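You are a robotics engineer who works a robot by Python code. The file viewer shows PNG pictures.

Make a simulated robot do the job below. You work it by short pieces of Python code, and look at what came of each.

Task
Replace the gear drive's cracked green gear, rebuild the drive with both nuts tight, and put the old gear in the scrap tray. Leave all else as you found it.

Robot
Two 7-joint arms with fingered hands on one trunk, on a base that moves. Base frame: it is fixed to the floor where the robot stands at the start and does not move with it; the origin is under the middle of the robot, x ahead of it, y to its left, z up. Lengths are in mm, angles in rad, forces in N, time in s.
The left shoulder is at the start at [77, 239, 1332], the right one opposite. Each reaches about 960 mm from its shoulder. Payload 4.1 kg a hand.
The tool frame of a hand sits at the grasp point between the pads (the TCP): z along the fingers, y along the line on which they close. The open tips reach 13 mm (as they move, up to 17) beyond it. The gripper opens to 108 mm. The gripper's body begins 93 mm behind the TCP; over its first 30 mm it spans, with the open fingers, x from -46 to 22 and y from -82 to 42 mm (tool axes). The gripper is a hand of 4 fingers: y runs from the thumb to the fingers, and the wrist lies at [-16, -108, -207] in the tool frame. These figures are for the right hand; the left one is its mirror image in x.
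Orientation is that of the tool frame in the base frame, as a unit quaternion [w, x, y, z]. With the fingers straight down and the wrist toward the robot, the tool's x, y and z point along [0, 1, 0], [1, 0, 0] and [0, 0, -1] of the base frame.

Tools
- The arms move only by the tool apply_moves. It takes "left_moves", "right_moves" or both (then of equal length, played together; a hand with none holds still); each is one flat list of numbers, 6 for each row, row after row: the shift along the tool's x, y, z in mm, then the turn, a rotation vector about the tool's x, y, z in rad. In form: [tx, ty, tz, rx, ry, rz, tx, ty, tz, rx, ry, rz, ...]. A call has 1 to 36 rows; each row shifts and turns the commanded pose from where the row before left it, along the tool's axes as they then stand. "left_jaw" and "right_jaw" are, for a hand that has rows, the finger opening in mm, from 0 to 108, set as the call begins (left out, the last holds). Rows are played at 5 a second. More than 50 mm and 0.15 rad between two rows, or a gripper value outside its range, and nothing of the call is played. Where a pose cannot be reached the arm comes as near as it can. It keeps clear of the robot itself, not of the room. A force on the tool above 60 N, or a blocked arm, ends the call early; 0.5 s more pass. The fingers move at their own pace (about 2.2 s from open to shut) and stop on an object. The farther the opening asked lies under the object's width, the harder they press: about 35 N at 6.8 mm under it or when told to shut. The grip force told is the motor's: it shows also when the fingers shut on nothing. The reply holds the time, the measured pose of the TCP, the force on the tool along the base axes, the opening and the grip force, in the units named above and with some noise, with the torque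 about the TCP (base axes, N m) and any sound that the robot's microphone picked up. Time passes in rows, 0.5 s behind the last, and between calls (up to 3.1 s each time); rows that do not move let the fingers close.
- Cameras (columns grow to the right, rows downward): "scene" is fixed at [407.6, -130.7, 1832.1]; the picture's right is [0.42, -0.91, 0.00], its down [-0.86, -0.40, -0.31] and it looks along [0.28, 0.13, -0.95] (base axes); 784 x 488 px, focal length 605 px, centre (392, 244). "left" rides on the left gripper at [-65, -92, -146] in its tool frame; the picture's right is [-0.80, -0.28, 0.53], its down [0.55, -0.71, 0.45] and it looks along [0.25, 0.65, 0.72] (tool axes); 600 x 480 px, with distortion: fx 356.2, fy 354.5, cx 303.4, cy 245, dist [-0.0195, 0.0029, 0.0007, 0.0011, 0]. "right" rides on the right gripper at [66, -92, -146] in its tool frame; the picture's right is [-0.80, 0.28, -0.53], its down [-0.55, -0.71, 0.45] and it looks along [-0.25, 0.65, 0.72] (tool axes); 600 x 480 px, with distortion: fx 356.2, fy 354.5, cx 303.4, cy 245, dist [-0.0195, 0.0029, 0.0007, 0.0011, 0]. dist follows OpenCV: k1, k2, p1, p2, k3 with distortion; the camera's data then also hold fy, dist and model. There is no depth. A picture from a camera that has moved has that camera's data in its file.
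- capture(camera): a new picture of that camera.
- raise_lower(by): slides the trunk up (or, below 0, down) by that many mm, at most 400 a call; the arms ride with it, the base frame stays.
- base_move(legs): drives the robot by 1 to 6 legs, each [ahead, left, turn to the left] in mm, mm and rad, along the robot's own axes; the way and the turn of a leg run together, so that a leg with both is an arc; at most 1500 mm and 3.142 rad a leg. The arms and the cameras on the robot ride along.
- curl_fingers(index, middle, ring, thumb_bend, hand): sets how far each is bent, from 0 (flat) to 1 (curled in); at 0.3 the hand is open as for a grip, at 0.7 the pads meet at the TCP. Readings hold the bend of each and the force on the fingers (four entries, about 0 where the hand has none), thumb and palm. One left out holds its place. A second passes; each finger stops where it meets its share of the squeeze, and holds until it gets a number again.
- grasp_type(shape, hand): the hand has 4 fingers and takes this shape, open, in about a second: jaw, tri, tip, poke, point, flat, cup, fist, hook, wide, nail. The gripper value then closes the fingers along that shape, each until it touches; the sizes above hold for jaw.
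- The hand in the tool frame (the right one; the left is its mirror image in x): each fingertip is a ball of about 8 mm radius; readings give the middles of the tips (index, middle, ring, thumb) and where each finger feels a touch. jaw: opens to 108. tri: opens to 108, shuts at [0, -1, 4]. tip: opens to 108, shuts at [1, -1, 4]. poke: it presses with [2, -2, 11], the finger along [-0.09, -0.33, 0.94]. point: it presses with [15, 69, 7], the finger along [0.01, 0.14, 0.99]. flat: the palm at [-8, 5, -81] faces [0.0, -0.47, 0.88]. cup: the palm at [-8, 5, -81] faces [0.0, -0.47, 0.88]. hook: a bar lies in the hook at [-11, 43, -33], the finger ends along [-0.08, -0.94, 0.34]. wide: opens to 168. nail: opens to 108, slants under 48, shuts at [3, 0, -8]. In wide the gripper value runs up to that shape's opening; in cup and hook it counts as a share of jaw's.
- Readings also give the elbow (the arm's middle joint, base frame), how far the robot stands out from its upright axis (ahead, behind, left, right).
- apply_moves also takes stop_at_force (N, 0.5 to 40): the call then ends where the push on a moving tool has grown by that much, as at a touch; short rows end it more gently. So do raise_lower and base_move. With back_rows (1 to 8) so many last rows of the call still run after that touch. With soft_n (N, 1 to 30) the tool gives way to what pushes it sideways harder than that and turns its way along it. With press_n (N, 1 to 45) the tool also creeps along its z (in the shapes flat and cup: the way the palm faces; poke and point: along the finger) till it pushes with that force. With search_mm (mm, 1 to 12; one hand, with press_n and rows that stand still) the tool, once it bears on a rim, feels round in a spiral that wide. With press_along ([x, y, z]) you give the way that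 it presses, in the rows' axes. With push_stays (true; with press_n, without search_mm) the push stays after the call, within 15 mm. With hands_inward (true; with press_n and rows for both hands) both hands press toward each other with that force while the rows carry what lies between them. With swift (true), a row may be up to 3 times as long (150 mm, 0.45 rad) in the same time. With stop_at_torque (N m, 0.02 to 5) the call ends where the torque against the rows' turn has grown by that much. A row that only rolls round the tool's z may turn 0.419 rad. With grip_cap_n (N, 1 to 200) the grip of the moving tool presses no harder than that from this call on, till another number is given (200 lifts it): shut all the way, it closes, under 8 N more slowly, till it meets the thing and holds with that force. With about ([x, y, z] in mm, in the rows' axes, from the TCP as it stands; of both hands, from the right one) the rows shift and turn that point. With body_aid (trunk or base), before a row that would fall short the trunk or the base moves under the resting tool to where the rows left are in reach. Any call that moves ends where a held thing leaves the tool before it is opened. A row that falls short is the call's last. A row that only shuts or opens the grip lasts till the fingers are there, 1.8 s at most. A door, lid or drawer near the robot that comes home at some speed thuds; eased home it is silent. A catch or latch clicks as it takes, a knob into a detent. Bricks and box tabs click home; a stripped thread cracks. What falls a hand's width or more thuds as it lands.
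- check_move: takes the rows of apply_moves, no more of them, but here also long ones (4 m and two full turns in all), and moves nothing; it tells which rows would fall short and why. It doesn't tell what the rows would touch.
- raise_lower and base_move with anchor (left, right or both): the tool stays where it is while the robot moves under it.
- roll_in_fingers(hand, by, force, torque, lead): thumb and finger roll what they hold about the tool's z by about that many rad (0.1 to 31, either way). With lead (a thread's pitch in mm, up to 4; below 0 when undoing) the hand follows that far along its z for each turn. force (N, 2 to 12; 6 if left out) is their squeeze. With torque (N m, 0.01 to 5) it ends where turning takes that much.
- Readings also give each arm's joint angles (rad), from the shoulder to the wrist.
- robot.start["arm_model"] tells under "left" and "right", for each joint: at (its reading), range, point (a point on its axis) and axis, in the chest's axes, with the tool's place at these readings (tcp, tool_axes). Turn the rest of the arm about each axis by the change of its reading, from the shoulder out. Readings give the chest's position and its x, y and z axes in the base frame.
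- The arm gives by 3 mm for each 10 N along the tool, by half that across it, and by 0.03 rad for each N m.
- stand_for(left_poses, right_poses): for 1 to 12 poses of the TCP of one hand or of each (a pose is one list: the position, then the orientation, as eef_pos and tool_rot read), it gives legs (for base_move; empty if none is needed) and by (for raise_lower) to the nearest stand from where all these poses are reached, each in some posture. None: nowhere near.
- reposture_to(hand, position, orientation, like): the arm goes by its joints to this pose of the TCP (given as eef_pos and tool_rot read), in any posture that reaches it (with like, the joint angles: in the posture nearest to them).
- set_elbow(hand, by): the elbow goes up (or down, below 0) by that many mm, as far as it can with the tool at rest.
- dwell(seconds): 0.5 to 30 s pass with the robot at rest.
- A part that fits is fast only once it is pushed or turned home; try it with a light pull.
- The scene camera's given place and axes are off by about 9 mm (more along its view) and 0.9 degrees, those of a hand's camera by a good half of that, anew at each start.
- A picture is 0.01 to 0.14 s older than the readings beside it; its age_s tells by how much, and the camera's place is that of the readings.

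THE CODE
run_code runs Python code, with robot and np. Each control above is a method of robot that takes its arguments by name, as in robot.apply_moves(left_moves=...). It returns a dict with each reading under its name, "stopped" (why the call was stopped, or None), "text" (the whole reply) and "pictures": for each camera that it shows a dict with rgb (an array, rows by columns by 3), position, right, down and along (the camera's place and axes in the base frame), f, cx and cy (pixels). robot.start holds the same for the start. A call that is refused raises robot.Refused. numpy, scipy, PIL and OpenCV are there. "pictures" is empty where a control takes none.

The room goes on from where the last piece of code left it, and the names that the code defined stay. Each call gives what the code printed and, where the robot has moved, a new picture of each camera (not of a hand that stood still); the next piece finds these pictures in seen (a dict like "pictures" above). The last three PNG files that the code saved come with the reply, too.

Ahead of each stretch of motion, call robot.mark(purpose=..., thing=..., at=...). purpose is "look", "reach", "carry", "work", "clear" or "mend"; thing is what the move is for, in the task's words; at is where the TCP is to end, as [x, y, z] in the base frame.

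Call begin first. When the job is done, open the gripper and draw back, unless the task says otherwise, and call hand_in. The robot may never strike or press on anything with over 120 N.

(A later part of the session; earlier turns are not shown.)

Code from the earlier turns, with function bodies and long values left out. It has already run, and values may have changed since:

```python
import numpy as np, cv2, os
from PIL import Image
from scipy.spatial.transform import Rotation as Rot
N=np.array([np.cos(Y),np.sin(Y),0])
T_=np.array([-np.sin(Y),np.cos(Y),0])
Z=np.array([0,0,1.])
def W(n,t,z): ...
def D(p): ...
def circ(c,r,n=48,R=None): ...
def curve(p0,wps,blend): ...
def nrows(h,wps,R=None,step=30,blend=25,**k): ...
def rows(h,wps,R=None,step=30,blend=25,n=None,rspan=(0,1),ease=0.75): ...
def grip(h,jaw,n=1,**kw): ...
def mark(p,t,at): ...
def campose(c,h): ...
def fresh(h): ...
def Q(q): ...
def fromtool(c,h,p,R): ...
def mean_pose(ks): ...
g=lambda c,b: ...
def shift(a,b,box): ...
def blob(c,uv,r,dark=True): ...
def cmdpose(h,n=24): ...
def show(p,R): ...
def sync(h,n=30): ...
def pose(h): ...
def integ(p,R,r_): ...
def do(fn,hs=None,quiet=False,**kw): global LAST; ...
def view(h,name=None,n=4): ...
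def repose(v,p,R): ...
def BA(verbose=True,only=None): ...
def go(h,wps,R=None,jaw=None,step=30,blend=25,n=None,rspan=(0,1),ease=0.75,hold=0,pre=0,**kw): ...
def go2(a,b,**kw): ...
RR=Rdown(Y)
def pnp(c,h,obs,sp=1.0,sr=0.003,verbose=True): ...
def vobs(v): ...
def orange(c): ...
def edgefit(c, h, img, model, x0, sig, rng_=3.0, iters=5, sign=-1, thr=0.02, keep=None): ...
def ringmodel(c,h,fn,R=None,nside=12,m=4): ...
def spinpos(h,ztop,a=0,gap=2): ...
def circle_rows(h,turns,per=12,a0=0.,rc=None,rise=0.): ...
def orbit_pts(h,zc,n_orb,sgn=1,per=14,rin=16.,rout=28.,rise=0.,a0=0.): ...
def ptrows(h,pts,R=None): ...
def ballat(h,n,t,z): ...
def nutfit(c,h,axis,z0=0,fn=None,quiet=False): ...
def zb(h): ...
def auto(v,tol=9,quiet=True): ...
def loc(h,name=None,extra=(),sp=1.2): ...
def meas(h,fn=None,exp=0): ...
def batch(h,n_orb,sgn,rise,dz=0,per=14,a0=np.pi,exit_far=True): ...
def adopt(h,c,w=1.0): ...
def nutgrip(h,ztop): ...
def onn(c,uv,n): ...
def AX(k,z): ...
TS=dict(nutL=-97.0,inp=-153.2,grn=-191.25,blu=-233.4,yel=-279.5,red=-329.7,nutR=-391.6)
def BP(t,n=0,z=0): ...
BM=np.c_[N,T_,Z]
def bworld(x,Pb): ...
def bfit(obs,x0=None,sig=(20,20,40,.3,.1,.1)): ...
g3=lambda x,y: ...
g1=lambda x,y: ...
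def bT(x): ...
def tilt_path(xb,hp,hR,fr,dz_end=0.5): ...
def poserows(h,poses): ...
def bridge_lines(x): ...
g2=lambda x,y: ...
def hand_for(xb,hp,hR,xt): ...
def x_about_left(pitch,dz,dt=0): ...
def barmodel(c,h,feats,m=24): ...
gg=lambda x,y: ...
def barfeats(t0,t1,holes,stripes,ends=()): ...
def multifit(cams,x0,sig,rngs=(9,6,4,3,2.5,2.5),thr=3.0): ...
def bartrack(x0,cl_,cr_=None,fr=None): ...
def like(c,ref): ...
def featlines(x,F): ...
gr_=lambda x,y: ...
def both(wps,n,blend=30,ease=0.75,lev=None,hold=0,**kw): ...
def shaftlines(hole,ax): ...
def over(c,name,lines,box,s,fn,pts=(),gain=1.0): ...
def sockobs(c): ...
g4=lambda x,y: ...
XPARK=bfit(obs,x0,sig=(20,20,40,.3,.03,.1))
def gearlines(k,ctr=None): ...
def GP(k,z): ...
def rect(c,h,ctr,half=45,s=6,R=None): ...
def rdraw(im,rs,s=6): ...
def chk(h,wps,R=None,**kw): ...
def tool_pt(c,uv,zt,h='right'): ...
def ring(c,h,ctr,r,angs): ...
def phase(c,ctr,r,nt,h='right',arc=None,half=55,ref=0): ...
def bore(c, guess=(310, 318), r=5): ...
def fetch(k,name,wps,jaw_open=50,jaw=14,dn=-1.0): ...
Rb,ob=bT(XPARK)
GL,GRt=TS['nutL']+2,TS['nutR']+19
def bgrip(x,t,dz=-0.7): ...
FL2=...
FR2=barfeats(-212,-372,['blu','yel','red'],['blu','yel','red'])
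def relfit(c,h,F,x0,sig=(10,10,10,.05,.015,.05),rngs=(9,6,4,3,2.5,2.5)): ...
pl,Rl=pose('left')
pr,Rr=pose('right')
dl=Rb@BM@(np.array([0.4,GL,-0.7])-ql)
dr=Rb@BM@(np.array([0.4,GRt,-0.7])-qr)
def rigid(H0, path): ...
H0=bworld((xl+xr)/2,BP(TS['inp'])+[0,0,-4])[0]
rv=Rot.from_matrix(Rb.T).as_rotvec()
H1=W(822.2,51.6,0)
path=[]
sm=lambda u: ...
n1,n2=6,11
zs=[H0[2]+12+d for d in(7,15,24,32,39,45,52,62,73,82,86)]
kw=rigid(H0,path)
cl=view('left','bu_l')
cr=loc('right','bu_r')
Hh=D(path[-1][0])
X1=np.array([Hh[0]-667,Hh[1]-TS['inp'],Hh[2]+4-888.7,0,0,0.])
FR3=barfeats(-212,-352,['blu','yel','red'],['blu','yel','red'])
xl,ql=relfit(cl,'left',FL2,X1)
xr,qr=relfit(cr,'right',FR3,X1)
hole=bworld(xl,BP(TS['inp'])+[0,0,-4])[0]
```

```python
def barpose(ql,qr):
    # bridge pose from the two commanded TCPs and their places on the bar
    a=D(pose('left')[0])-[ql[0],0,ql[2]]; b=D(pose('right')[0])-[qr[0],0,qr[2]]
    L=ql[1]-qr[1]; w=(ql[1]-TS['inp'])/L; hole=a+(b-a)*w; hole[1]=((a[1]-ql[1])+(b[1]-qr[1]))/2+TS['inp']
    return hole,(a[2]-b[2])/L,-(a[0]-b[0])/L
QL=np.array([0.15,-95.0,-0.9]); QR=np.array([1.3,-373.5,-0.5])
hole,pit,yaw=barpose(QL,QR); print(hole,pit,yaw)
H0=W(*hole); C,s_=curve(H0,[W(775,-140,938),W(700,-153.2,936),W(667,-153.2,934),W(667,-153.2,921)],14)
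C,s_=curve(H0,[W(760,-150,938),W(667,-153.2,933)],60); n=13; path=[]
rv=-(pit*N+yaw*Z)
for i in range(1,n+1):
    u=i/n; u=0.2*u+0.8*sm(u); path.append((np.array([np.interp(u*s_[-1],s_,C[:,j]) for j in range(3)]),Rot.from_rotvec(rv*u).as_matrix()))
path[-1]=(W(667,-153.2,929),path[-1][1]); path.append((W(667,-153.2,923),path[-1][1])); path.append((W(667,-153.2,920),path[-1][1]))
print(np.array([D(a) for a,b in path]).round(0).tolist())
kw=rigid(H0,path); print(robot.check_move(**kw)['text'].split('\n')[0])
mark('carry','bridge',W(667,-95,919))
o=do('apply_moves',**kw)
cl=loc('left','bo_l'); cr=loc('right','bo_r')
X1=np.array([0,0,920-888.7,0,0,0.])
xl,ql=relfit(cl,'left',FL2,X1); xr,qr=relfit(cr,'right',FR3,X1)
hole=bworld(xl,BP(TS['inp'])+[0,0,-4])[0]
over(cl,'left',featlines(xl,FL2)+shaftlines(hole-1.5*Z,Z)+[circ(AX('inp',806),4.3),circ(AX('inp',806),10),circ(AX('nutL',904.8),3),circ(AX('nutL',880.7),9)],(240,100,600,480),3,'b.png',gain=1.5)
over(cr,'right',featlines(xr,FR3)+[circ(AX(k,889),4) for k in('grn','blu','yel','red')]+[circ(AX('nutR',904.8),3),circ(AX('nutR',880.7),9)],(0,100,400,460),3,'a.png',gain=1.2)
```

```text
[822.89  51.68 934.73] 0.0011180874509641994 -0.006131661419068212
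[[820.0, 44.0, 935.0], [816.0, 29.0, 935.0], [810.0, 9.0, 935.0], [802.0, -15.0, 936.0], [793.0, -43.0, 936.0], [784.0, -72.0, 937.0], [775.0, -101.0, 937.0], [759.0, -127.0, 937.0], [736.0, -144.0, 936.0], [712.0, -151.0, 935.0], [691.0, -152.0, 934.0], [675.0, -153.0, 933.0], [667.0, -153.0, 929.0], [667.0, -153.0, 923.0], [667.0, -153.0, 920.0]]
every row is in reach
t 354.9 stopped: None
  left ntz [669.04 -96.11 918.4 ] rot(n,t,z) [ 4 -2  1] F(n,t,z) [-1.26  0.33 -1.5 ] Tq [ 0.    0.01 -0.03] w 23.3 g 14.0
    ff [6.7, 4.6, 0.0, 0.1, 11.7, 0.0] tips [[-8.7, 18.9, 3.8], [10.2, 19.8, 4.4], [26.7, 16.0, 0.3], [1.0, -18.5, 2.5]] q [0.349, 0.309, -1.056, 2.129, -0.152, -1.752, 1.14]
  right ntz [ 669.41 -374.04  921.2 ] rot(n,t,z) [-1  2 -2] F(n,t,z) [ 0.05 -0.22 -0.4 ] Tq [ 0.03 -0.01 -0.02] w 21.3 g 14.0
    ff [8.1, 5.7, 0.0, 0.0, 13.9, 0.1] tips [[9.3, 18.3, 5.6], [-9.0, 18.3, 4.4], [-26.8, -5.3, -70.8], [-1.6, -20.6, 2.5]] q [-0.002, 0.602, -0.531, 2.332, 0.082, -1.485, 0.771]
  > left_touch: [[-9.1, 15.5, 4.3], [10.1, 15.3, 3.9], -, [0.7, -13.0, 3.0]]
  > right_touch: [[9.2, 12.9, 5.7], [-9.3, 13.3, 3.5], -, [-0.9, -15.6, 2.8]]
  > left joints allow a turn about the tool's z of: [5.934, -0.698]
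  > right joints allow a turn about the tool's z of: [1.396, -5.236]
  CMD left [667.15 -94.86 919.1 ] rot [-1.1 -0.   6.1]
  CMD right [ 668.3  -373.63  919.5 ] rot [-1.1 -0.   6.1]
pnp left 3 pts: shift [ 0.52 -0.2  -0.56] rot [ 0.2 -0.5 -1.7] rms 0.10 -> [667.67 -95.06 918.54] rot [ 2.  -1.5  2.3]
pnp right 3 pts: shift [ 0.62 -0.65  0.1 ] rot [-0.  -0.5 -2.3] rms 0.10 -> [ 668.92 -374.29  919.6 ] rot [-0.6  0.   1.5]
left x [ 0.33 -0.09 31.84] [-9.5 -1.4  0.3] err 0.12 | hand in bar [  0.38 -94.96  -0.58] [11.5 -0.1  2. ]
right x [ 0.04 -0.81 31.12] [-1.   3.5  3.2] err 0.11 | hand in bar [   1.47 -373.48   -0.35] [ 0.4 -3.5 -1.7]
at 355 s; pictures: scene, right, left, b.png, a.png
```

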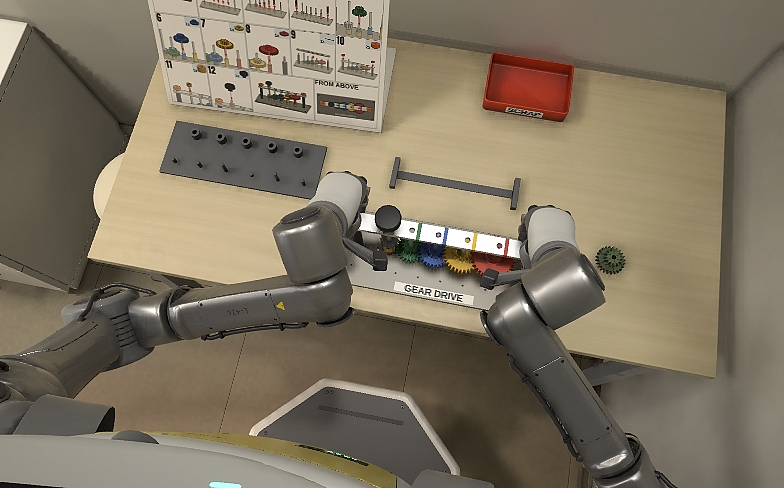

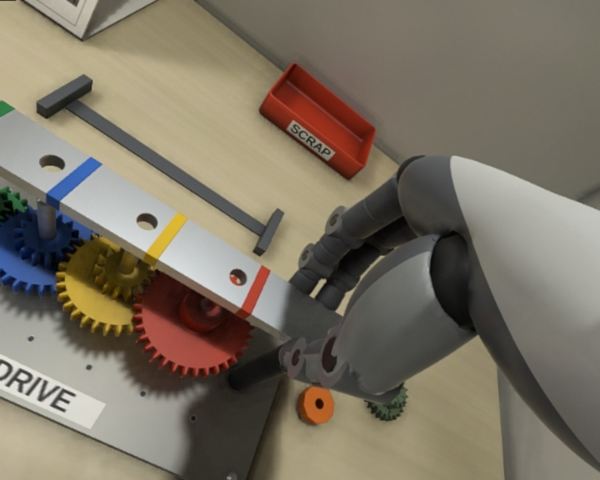

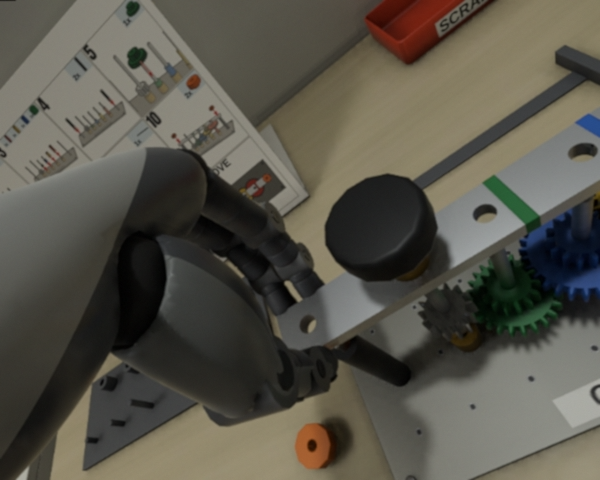

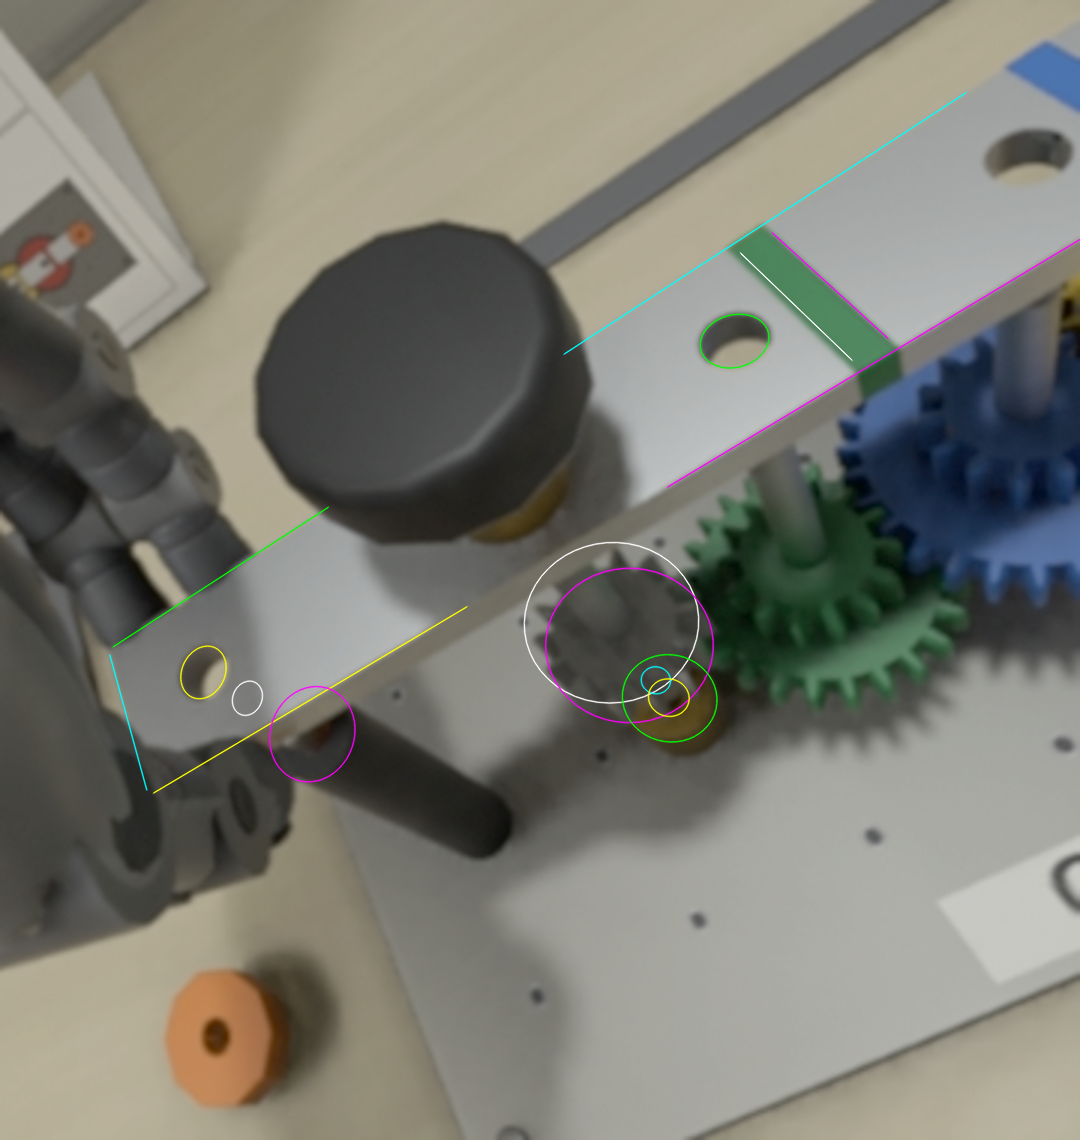

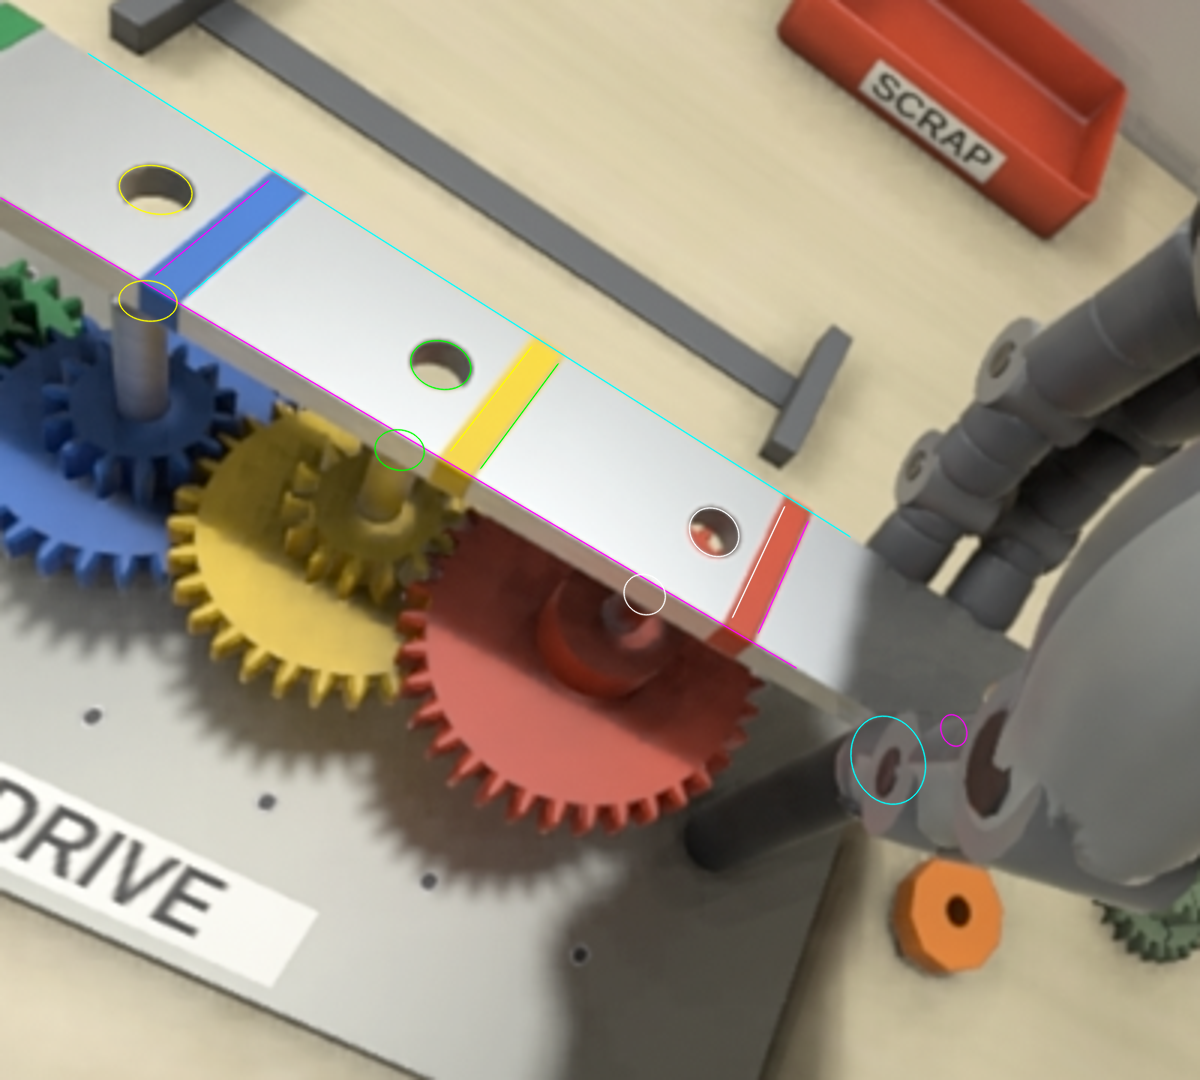

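```python
cl8=view('left',None,10); cl8={**cl,'rgb':cl8['rgb']}
def enh(im,lo=1,hi=99.5):
    g=im.astype(float); a,b=np.percentile(g,lo),np.percentile(g,hi); return (255*np.clip((g-a)/(b-a),0,1)**0.8).astype(np.uint8)
ims=[]
for z in(858.8,851.8,844.8):
    im=enh(rect(cl8,'left',AX('inp',z),26,10)); ims.append(rdraw(im,[4,11.5,16],10))
Image.fromarray(np.hstack(ims)).save('a.png')
im=enh(cl8['rgb'][270:365,405:500]); Image.fromarray(cv2.resize(im,None,fx=10,fy=10,interpolation=cv2.INTER_CUBIC)).save('b.png')
print('inp pinion',phase(cl8,AX('inp',858.3),12.9,14,h='left',ref=-90,half=70),'grn wheel',phase(cl8,AX('grn',827),26-3.3,24,h='left',ref=90,half=45))
```

```text
inp pinion (np.float64(0.024), np.float64(0.06), np.float64(11.75)) grn wheel (np.float64(0.608), np.float64(0.5), np.float64(23.5))
at 355 s; pictures: a.png, b.png
```

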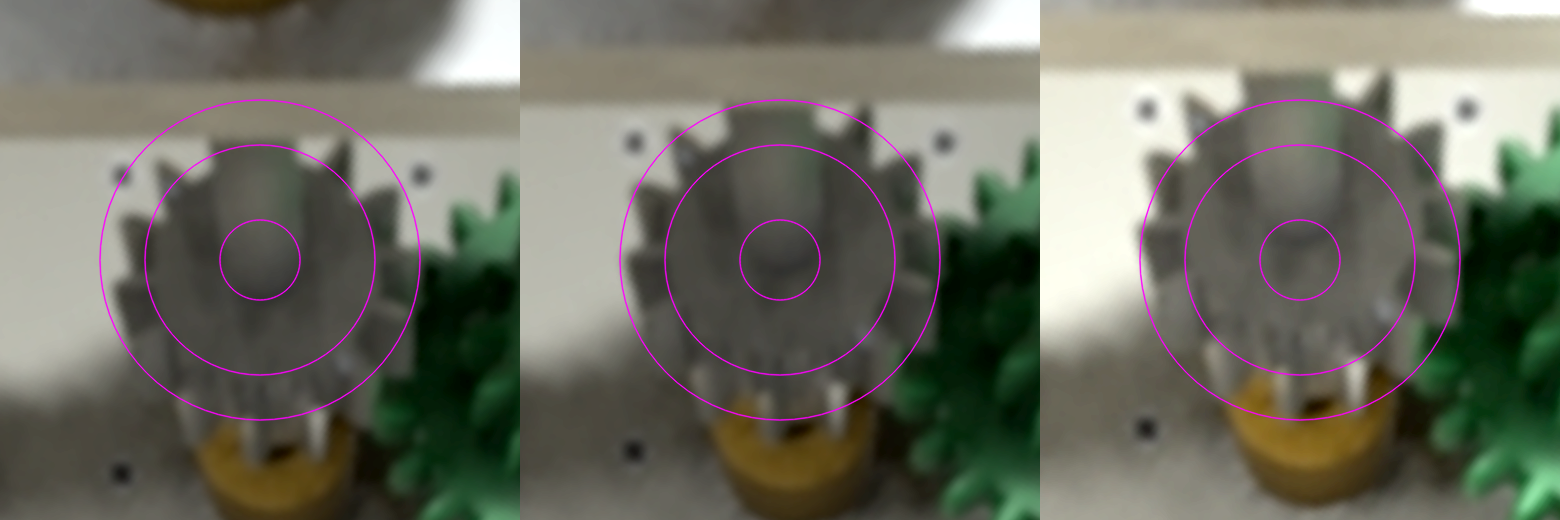

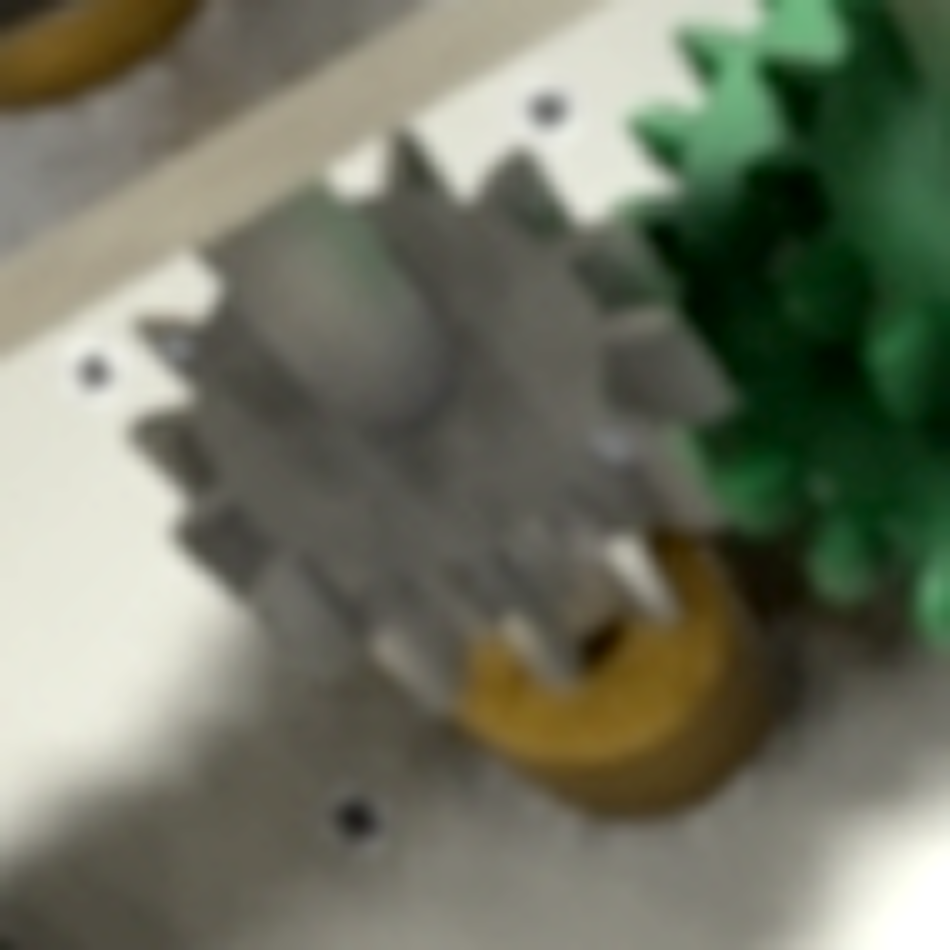

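```python
adopt('left',cl,0.8); adopt('right',cr,0.8)
def lower(dzs,dxy=(0,0),dr=(0,0,0),**kw):
    pl,_=pose('left'); pr,_=pose('right'); d=dxy[0]*N+dxy[1]*T_; e=dr[0]*N+dr[1]*T_+dr[2]*Z
    return do('apply_moves',left_moves=ptrows('left',[pl+d+z*Z for z in dzs]),right_moves=ptrows('right',[pr+d+e+z*Z for z in dzs]),**kw)
mark('carry','bridge',W(667,-95,899))
o=lower([-1.5,-4,-7,-10,-13,-16,-19],dxy=(-0.25,0.35),dr=(0,0,-0.3),stop_at_force=4.0)
def look2(z,name):
    global cl,cr,xl,xr,ql,qr
    cl=loc('left',name+'_l'); cr=loc('right',name+'_r'); X1=np.array([0,0,z-888.7,0,0,0.])
    xl,ql=relfit(cl,'left',FL2,X1); xr,qr=relfit(cr,'right',FR3,X1)
    hole=bworld(xl,BP(TS['inp'])+[0,0,-4])[0]
    over(cl,'left',featlines(xl,FL2)+[circ(hole+(930.8-884.7-1.5)*Z,18),circ(hole+(829-884.7-1.5)*Z,15)],(240,100,600,480),3,'b.png',gain=1.6)
    over(cr,'right',featlines(xr,FR3),(0,100,400,460),3,'a.png',gain=1.2)
look2(D(pose('left')[0])[2]+0.7,'bd1')
```

```text
t 356.8 stopped: None
  left ntz [667.83 -94.45 899.9 ] rot(n,t,z) [ 7 -2  1] F(n,t,z) [0.85 0.09 0.4 ] Tq [0.03 0.02 0.01] w 23.5 g 13.8
    ff [7.3, 4.7, 0.0, 0.1, 11.6, 0.0] tips [[-8.4, 19.1, 4.1], [8.7, 20.2, 4.9], [26.7, 16.0, 0.3], [1.0, -18.5, 2.5]] q [0.326, 0.318, -1.066, 2.093, -0.171, -1.698, 1.152]
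  right ntz [ 668.61 -374.34  900.3 ] rot(n,t,z) [-2  3 -2] F(n,t,z) [ 1.25 -0.74 -0.9 ] Tq [-0.02  0.01 -0.1 ] w 21.3 g 14.4
    ff [7.9, 5.8, 0.0, 0.1, 13.7, 0.1] tips [[9.3, 18.3, 5.6], [-9.0, 18.3, 4.4], [-26.8, -5.3, -70.8], [-1.6, -20.6, 2.5]] q [-0.023, 0.59, -0.543, 2.286, 0.054, -1.428, 0.768]
  > left_touch: [[-7.8, 14.3, 4.1], [9.0, 14.1, 3.9], -, [1.0, -14.2, 3.1]]
  > right_touch: [[8.3, 12.8, 5.0], [-9.0, 13.1, 3.8], -, [-1.1, -14.8, 2.6]]
  > left joints allow a turn about the tool's z of: [5.934, -0.698]
  > right joints allow a turn about the tool's z of: [1.396, -5.236]
  CMD left [667.14 -94.64 899.28] rot [ 1.  -4.7  6.3]
  CMD right [ 668.46 -373.21  900.67] rot [-1.1 -0.   6.1]
pnp left 3 pts: shift [-0.16  0.49  0.41] rot [ 0.7  0.2 -2.3] rms 0.08 -> [666.98 -94.15 899.69] rot [ 3.6 -3.2  2.5]
pnp right 2 pts: shift [ 0.17  0.13 -0.09] rot [ 0.4 -0.1 -1.5] rms 0.07 -> [ 668.64 -373.09  900.59] rot [-0.4  0.8  2. ]
left x [-0.09  0.91 12.61] [-6.4  2.   3.4] err 0.13 | hand in bar [  0.58 -95.06  -0.67] [10.  -5.3 -0.9]
right x [-0.47  0.37 12.14] [-2.1 12.6  4.6] err 0.10 | hand in bar [   1.51 -373.46   -0.51] [  1.7 -11.8  -2.6]
at 357 s; pictures: scene, right, left, b.png, a.png
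```

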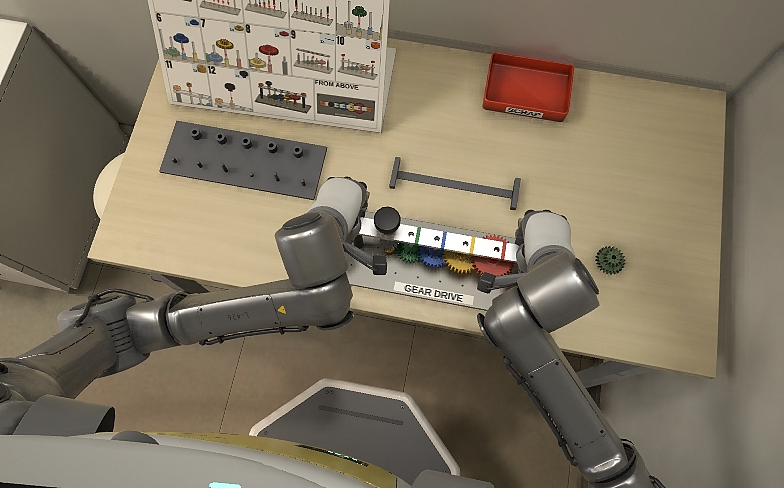

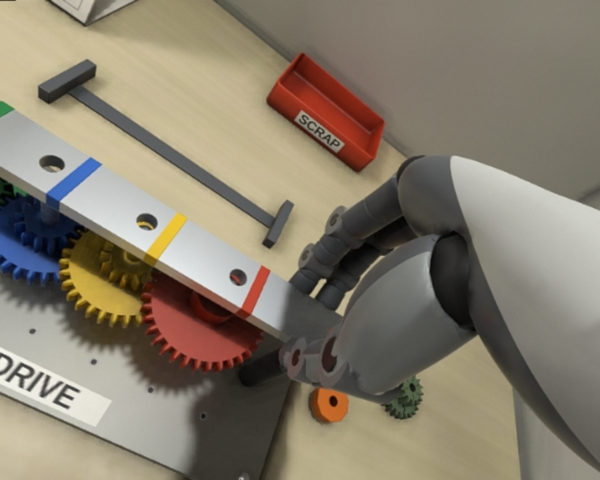

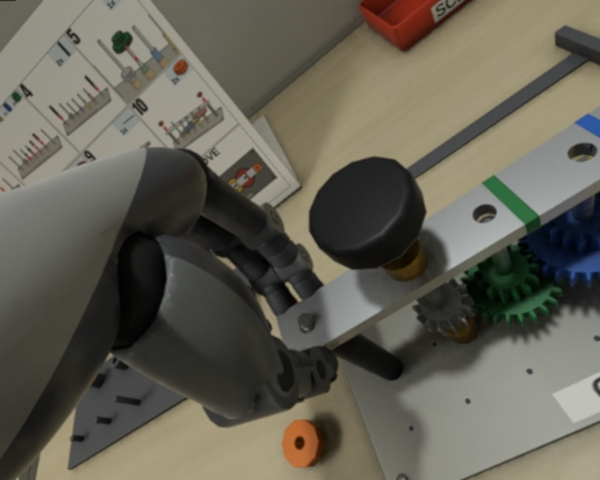

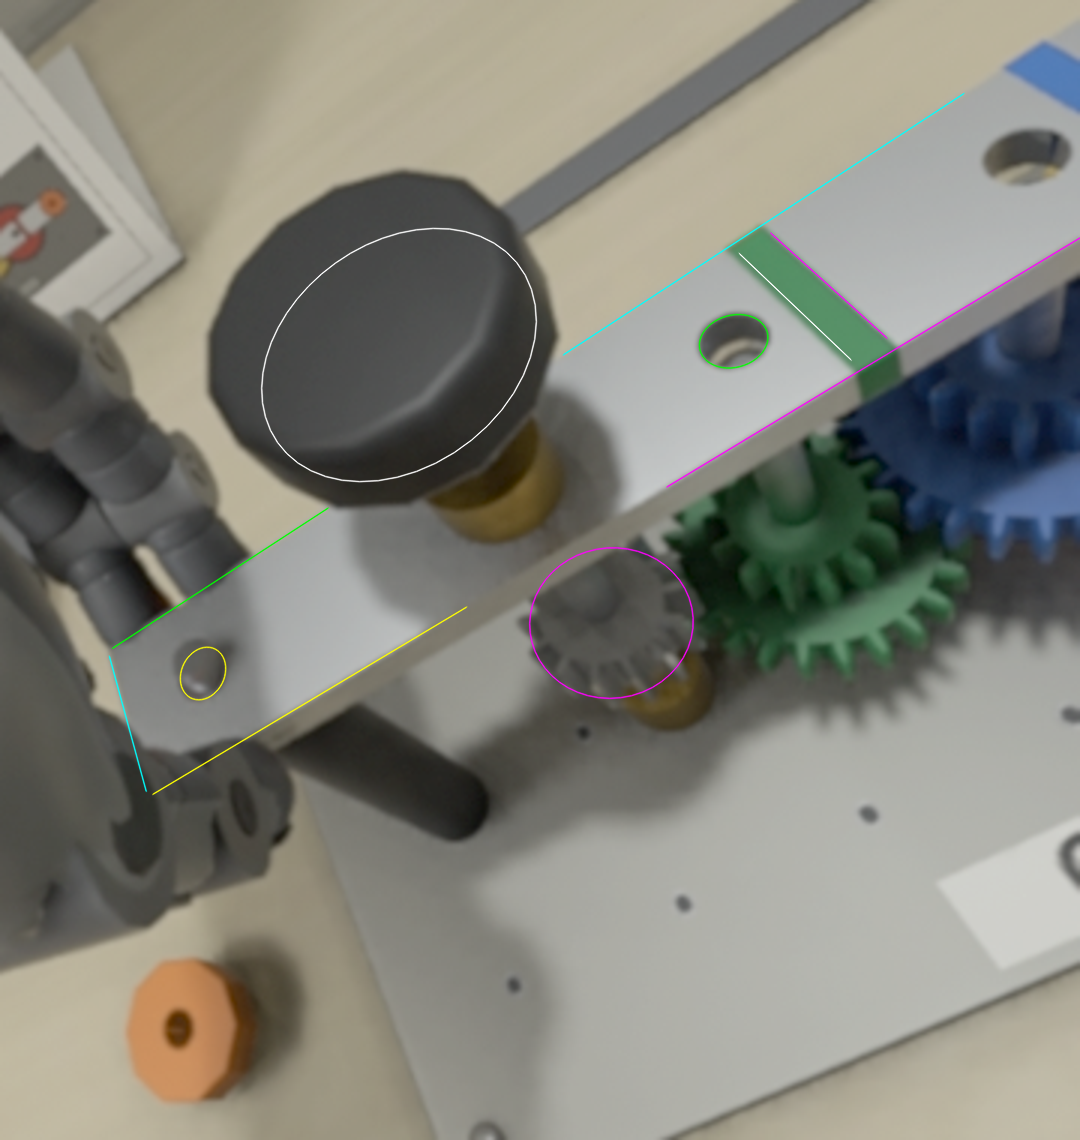

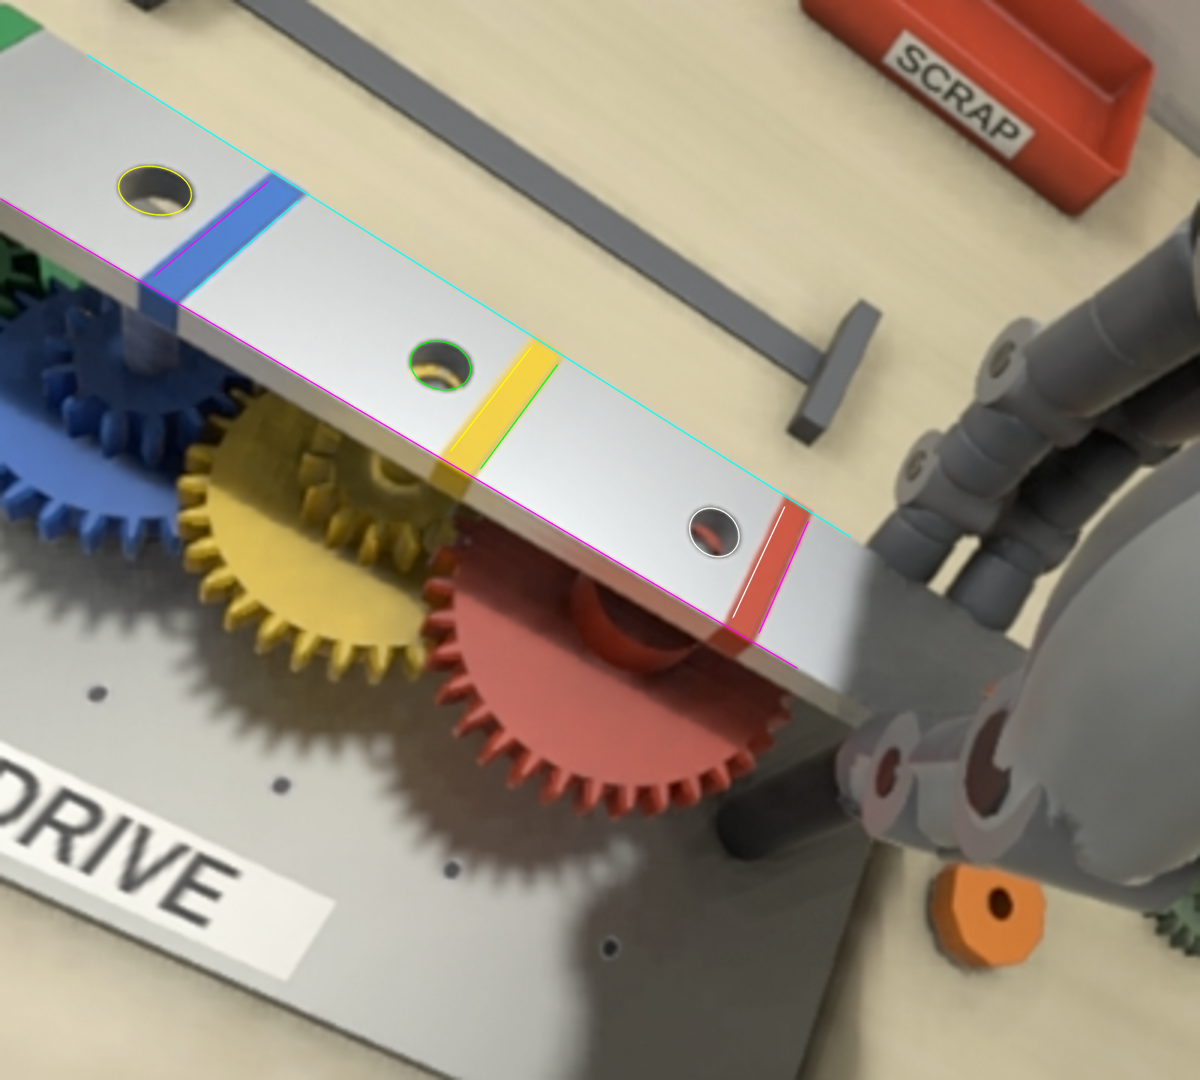

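```python
cl8b=view('left',None,10); cl8b={**cl,'rgb':cl8b['rgb']}
ims=[]
for c_,zs in((cl8,(930.8+31.3-1.5,)),(cl8b,(946,950,954))):
    for z in zs: ims.append(rdraw(enh(rect(c_,'left',AX('inp',z),26,8)),[1,18,20],8))
top=np.hstack(ims); ims=[]
for c_,zs in((cl8,(858.8,)),(cl8b,(843,847,851))):
    for z in zs: ims.append(rdraw(enh(rect(c_,'left',AX('inp',z),26,8)),[4,15],8))
Image.fromarray(np.vstack([top,np.hstack(ims)])).save('a.png')
im=enh(cl8b['rgb'][265:360,405:520]); Image.fromarray(cv2.resize(im,None,fx=10,fy=10,interpolation=cv2.INTER_CUBIC)).save('b.png')
print('grn wheel',phase(cl8b,AX('grn',827),26-3.3,24,h='left',ref=90,half=45))
```

```text
grn wheel (np.float64(0.614), np.float64(0.5), np.float64(23.75))
at 357 s; pictures: a.png, b.png
```

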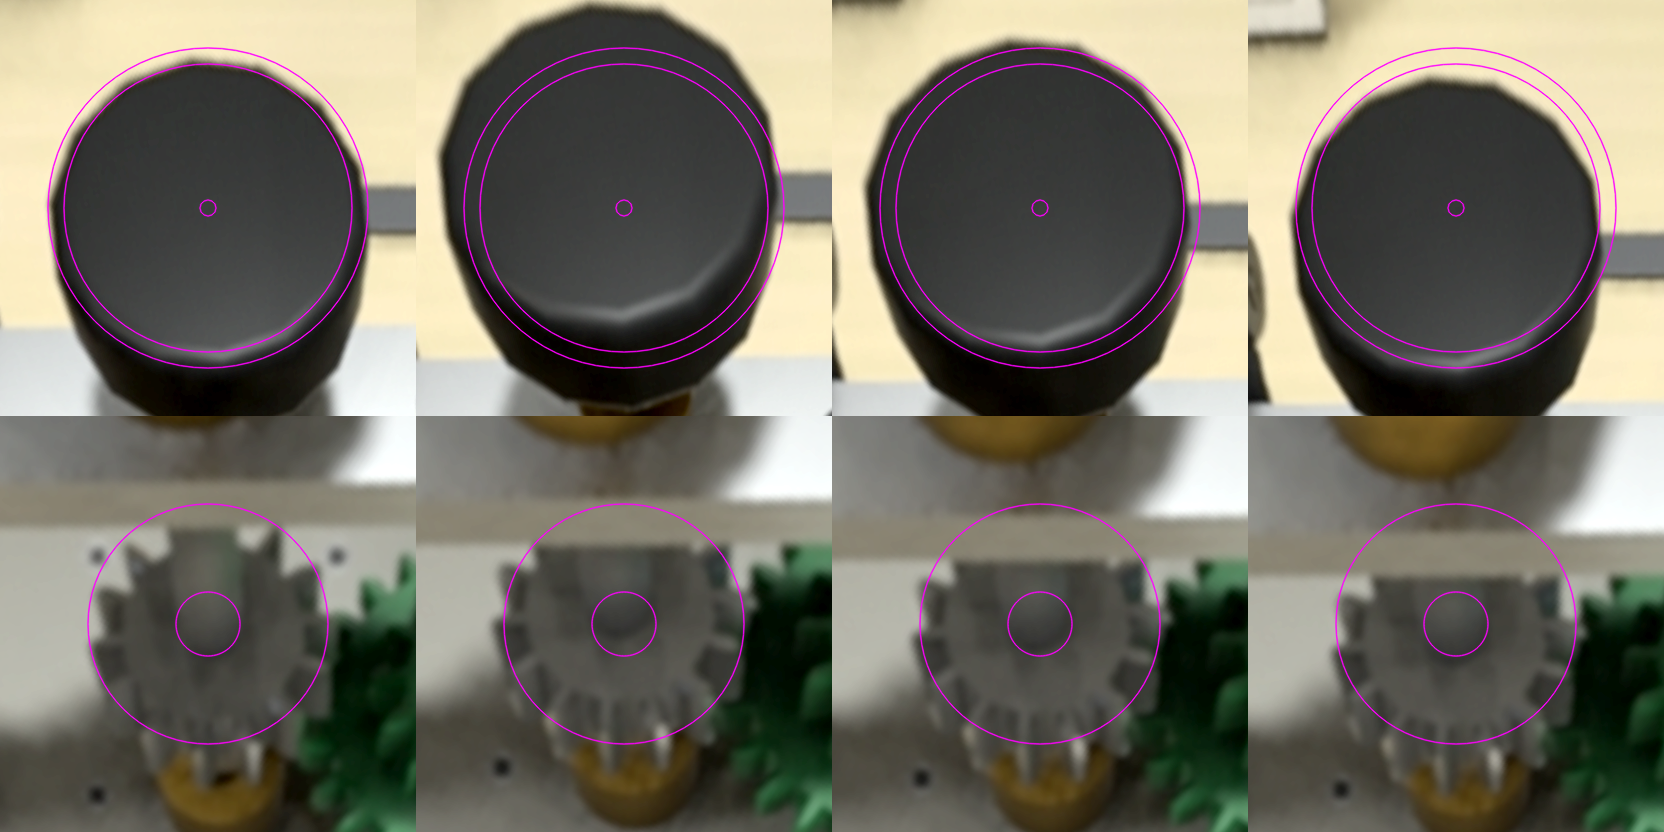

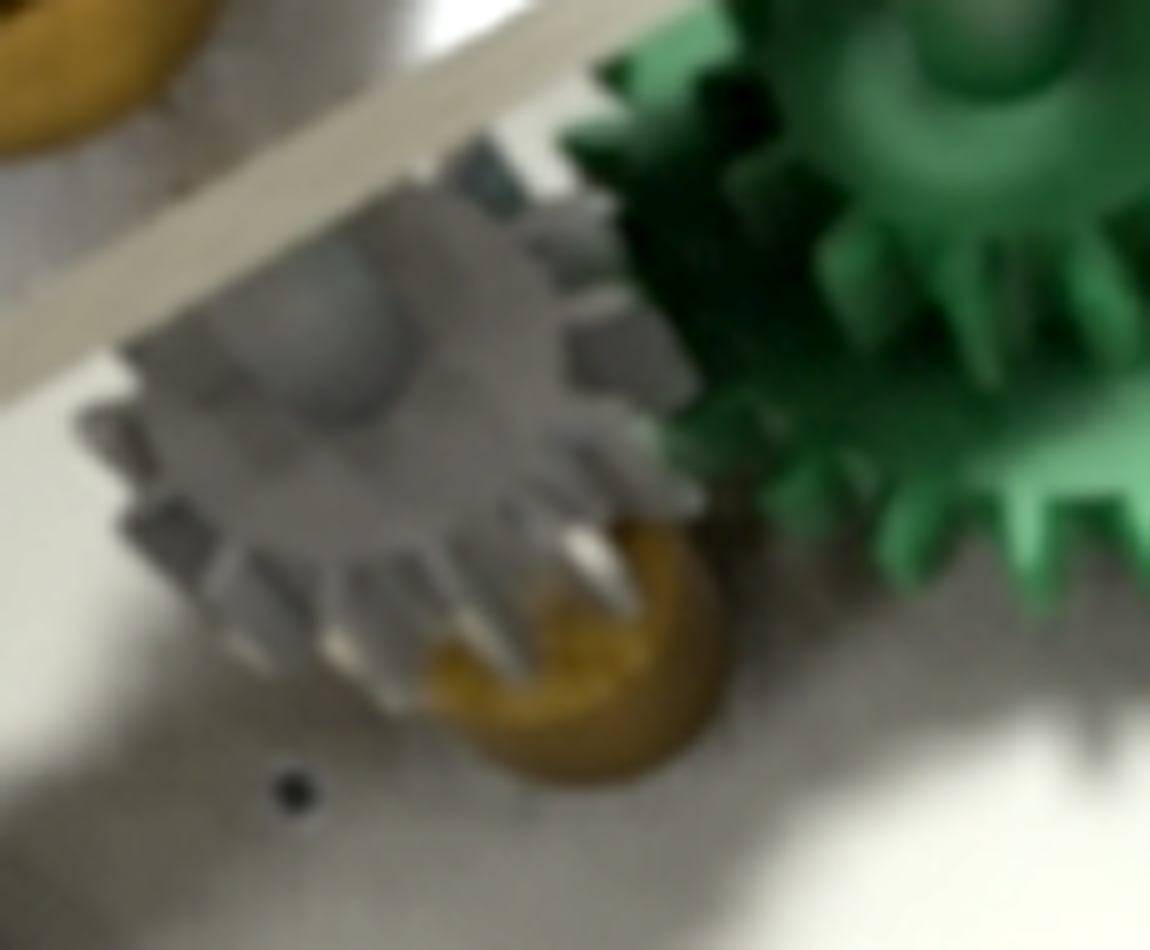

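```python
adopt('left',cl,0.8); adopt('right',cr,0.8)
mark('carry','bridge',W(667,-95,888))
o=lower([-1,-3,-5,-7,-9,-11,-13,-14],dxy=(0.15,-0.55),dr=(0,0,-0.4),stop_at_force=5.0)
look2(D(pose('left')[0])[2]+0.9,'bd2')
```

```text
t 358.9 stopped: None
  left ntz [667.   -94.85 886.9 ] rot(n,t,z) [ 6 -5  0] F(n,t,z) [1.06 1.27 3.5 ] Tq [0.03 0.   0.02] w 23.4 g 14.1
    ff [7.3, 4.8, 0.1, 0.0, 11.2, 0.1] tips [[-8.4, 19.1, 4.1], [9.5, 20.4, 3.6], [26.7, 16.0, 0.3], [0.5, -20.3, 3.1]] q [0.314, 0.319, -1.073, 2.065, -0.183, -1.662, 1.159]
  right ntz [ 669.25 -373.06  887.3 ] rot(n,t,z) [-1  2 -2] F(n,t,z) [ 0.58 -0.56  2.4 ] Tq [-0.02 -0.04 -0.03] w 21.4 g 13.7
    ff [8.5, 6.0, 0.1, 0.1, 13.9, 0.0] tips [[9.3, 18.3, 5.6], [-9.0, 18.3, 4.4], [-26.8, -5.3, -70.8], [-1.6, -20.6, 2.5]] q [-0.038, 0.583, -0.55, 2.255, 0.037, -1.388, 0.766]
  > left_touch: [[-8.1, 13.9, 4.0], [8.7, 14.8, 3.5], -, [1.2, -14.2, 3.2]]
  > right_touch: [[9.7, 13.4, 5.1], [-9.4, 12.4, 4.2], -, [-0.9, -15.2, 2.9]]
  > left joints allow a turn about the tool's z of: [5.76, -0.698]
  > right joints allow a turn about the tool's z of: [1.396, -5.236]
  CMD left [667.43 -95.3  885.32] rot [ 1.  -4.7  6.3]
  CMD right [ 668.59 -373.72  886.36] rot [-1.1 -0.   6.1]
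pnp left 2 pts: shift [0.02 0.6  0.93] rot [ 0.2  0.2 -0.8] rms 0.14 -> [667.45 -94.7  886.25] rot [ 3.2 -4.9  2.9]
pnp right 3 pts: shift [-0.08  0.04  0.88] rot [ 0.4  0.3 -1.6] rms 0.12 -> [ 668.51 -373.68  887.24] rot [0.1 0.3 1.9]
left x [ 0.26  0.28 -1.38] [ -1.3 -13.1   1.8] err 0.11 | hand in bar [  0.45 -94.98  -0.88] [4.5 8.2 1.1]
right x [-0.24 -0.21 -0.65] [-1.5 -1.6  0.4] err 0.12 | hand in bar [   1.69 -373.47   -1.01] [1.6 1.9 1.5]
at 359 s; pictures: scene, right, left, b.png, a.png
```

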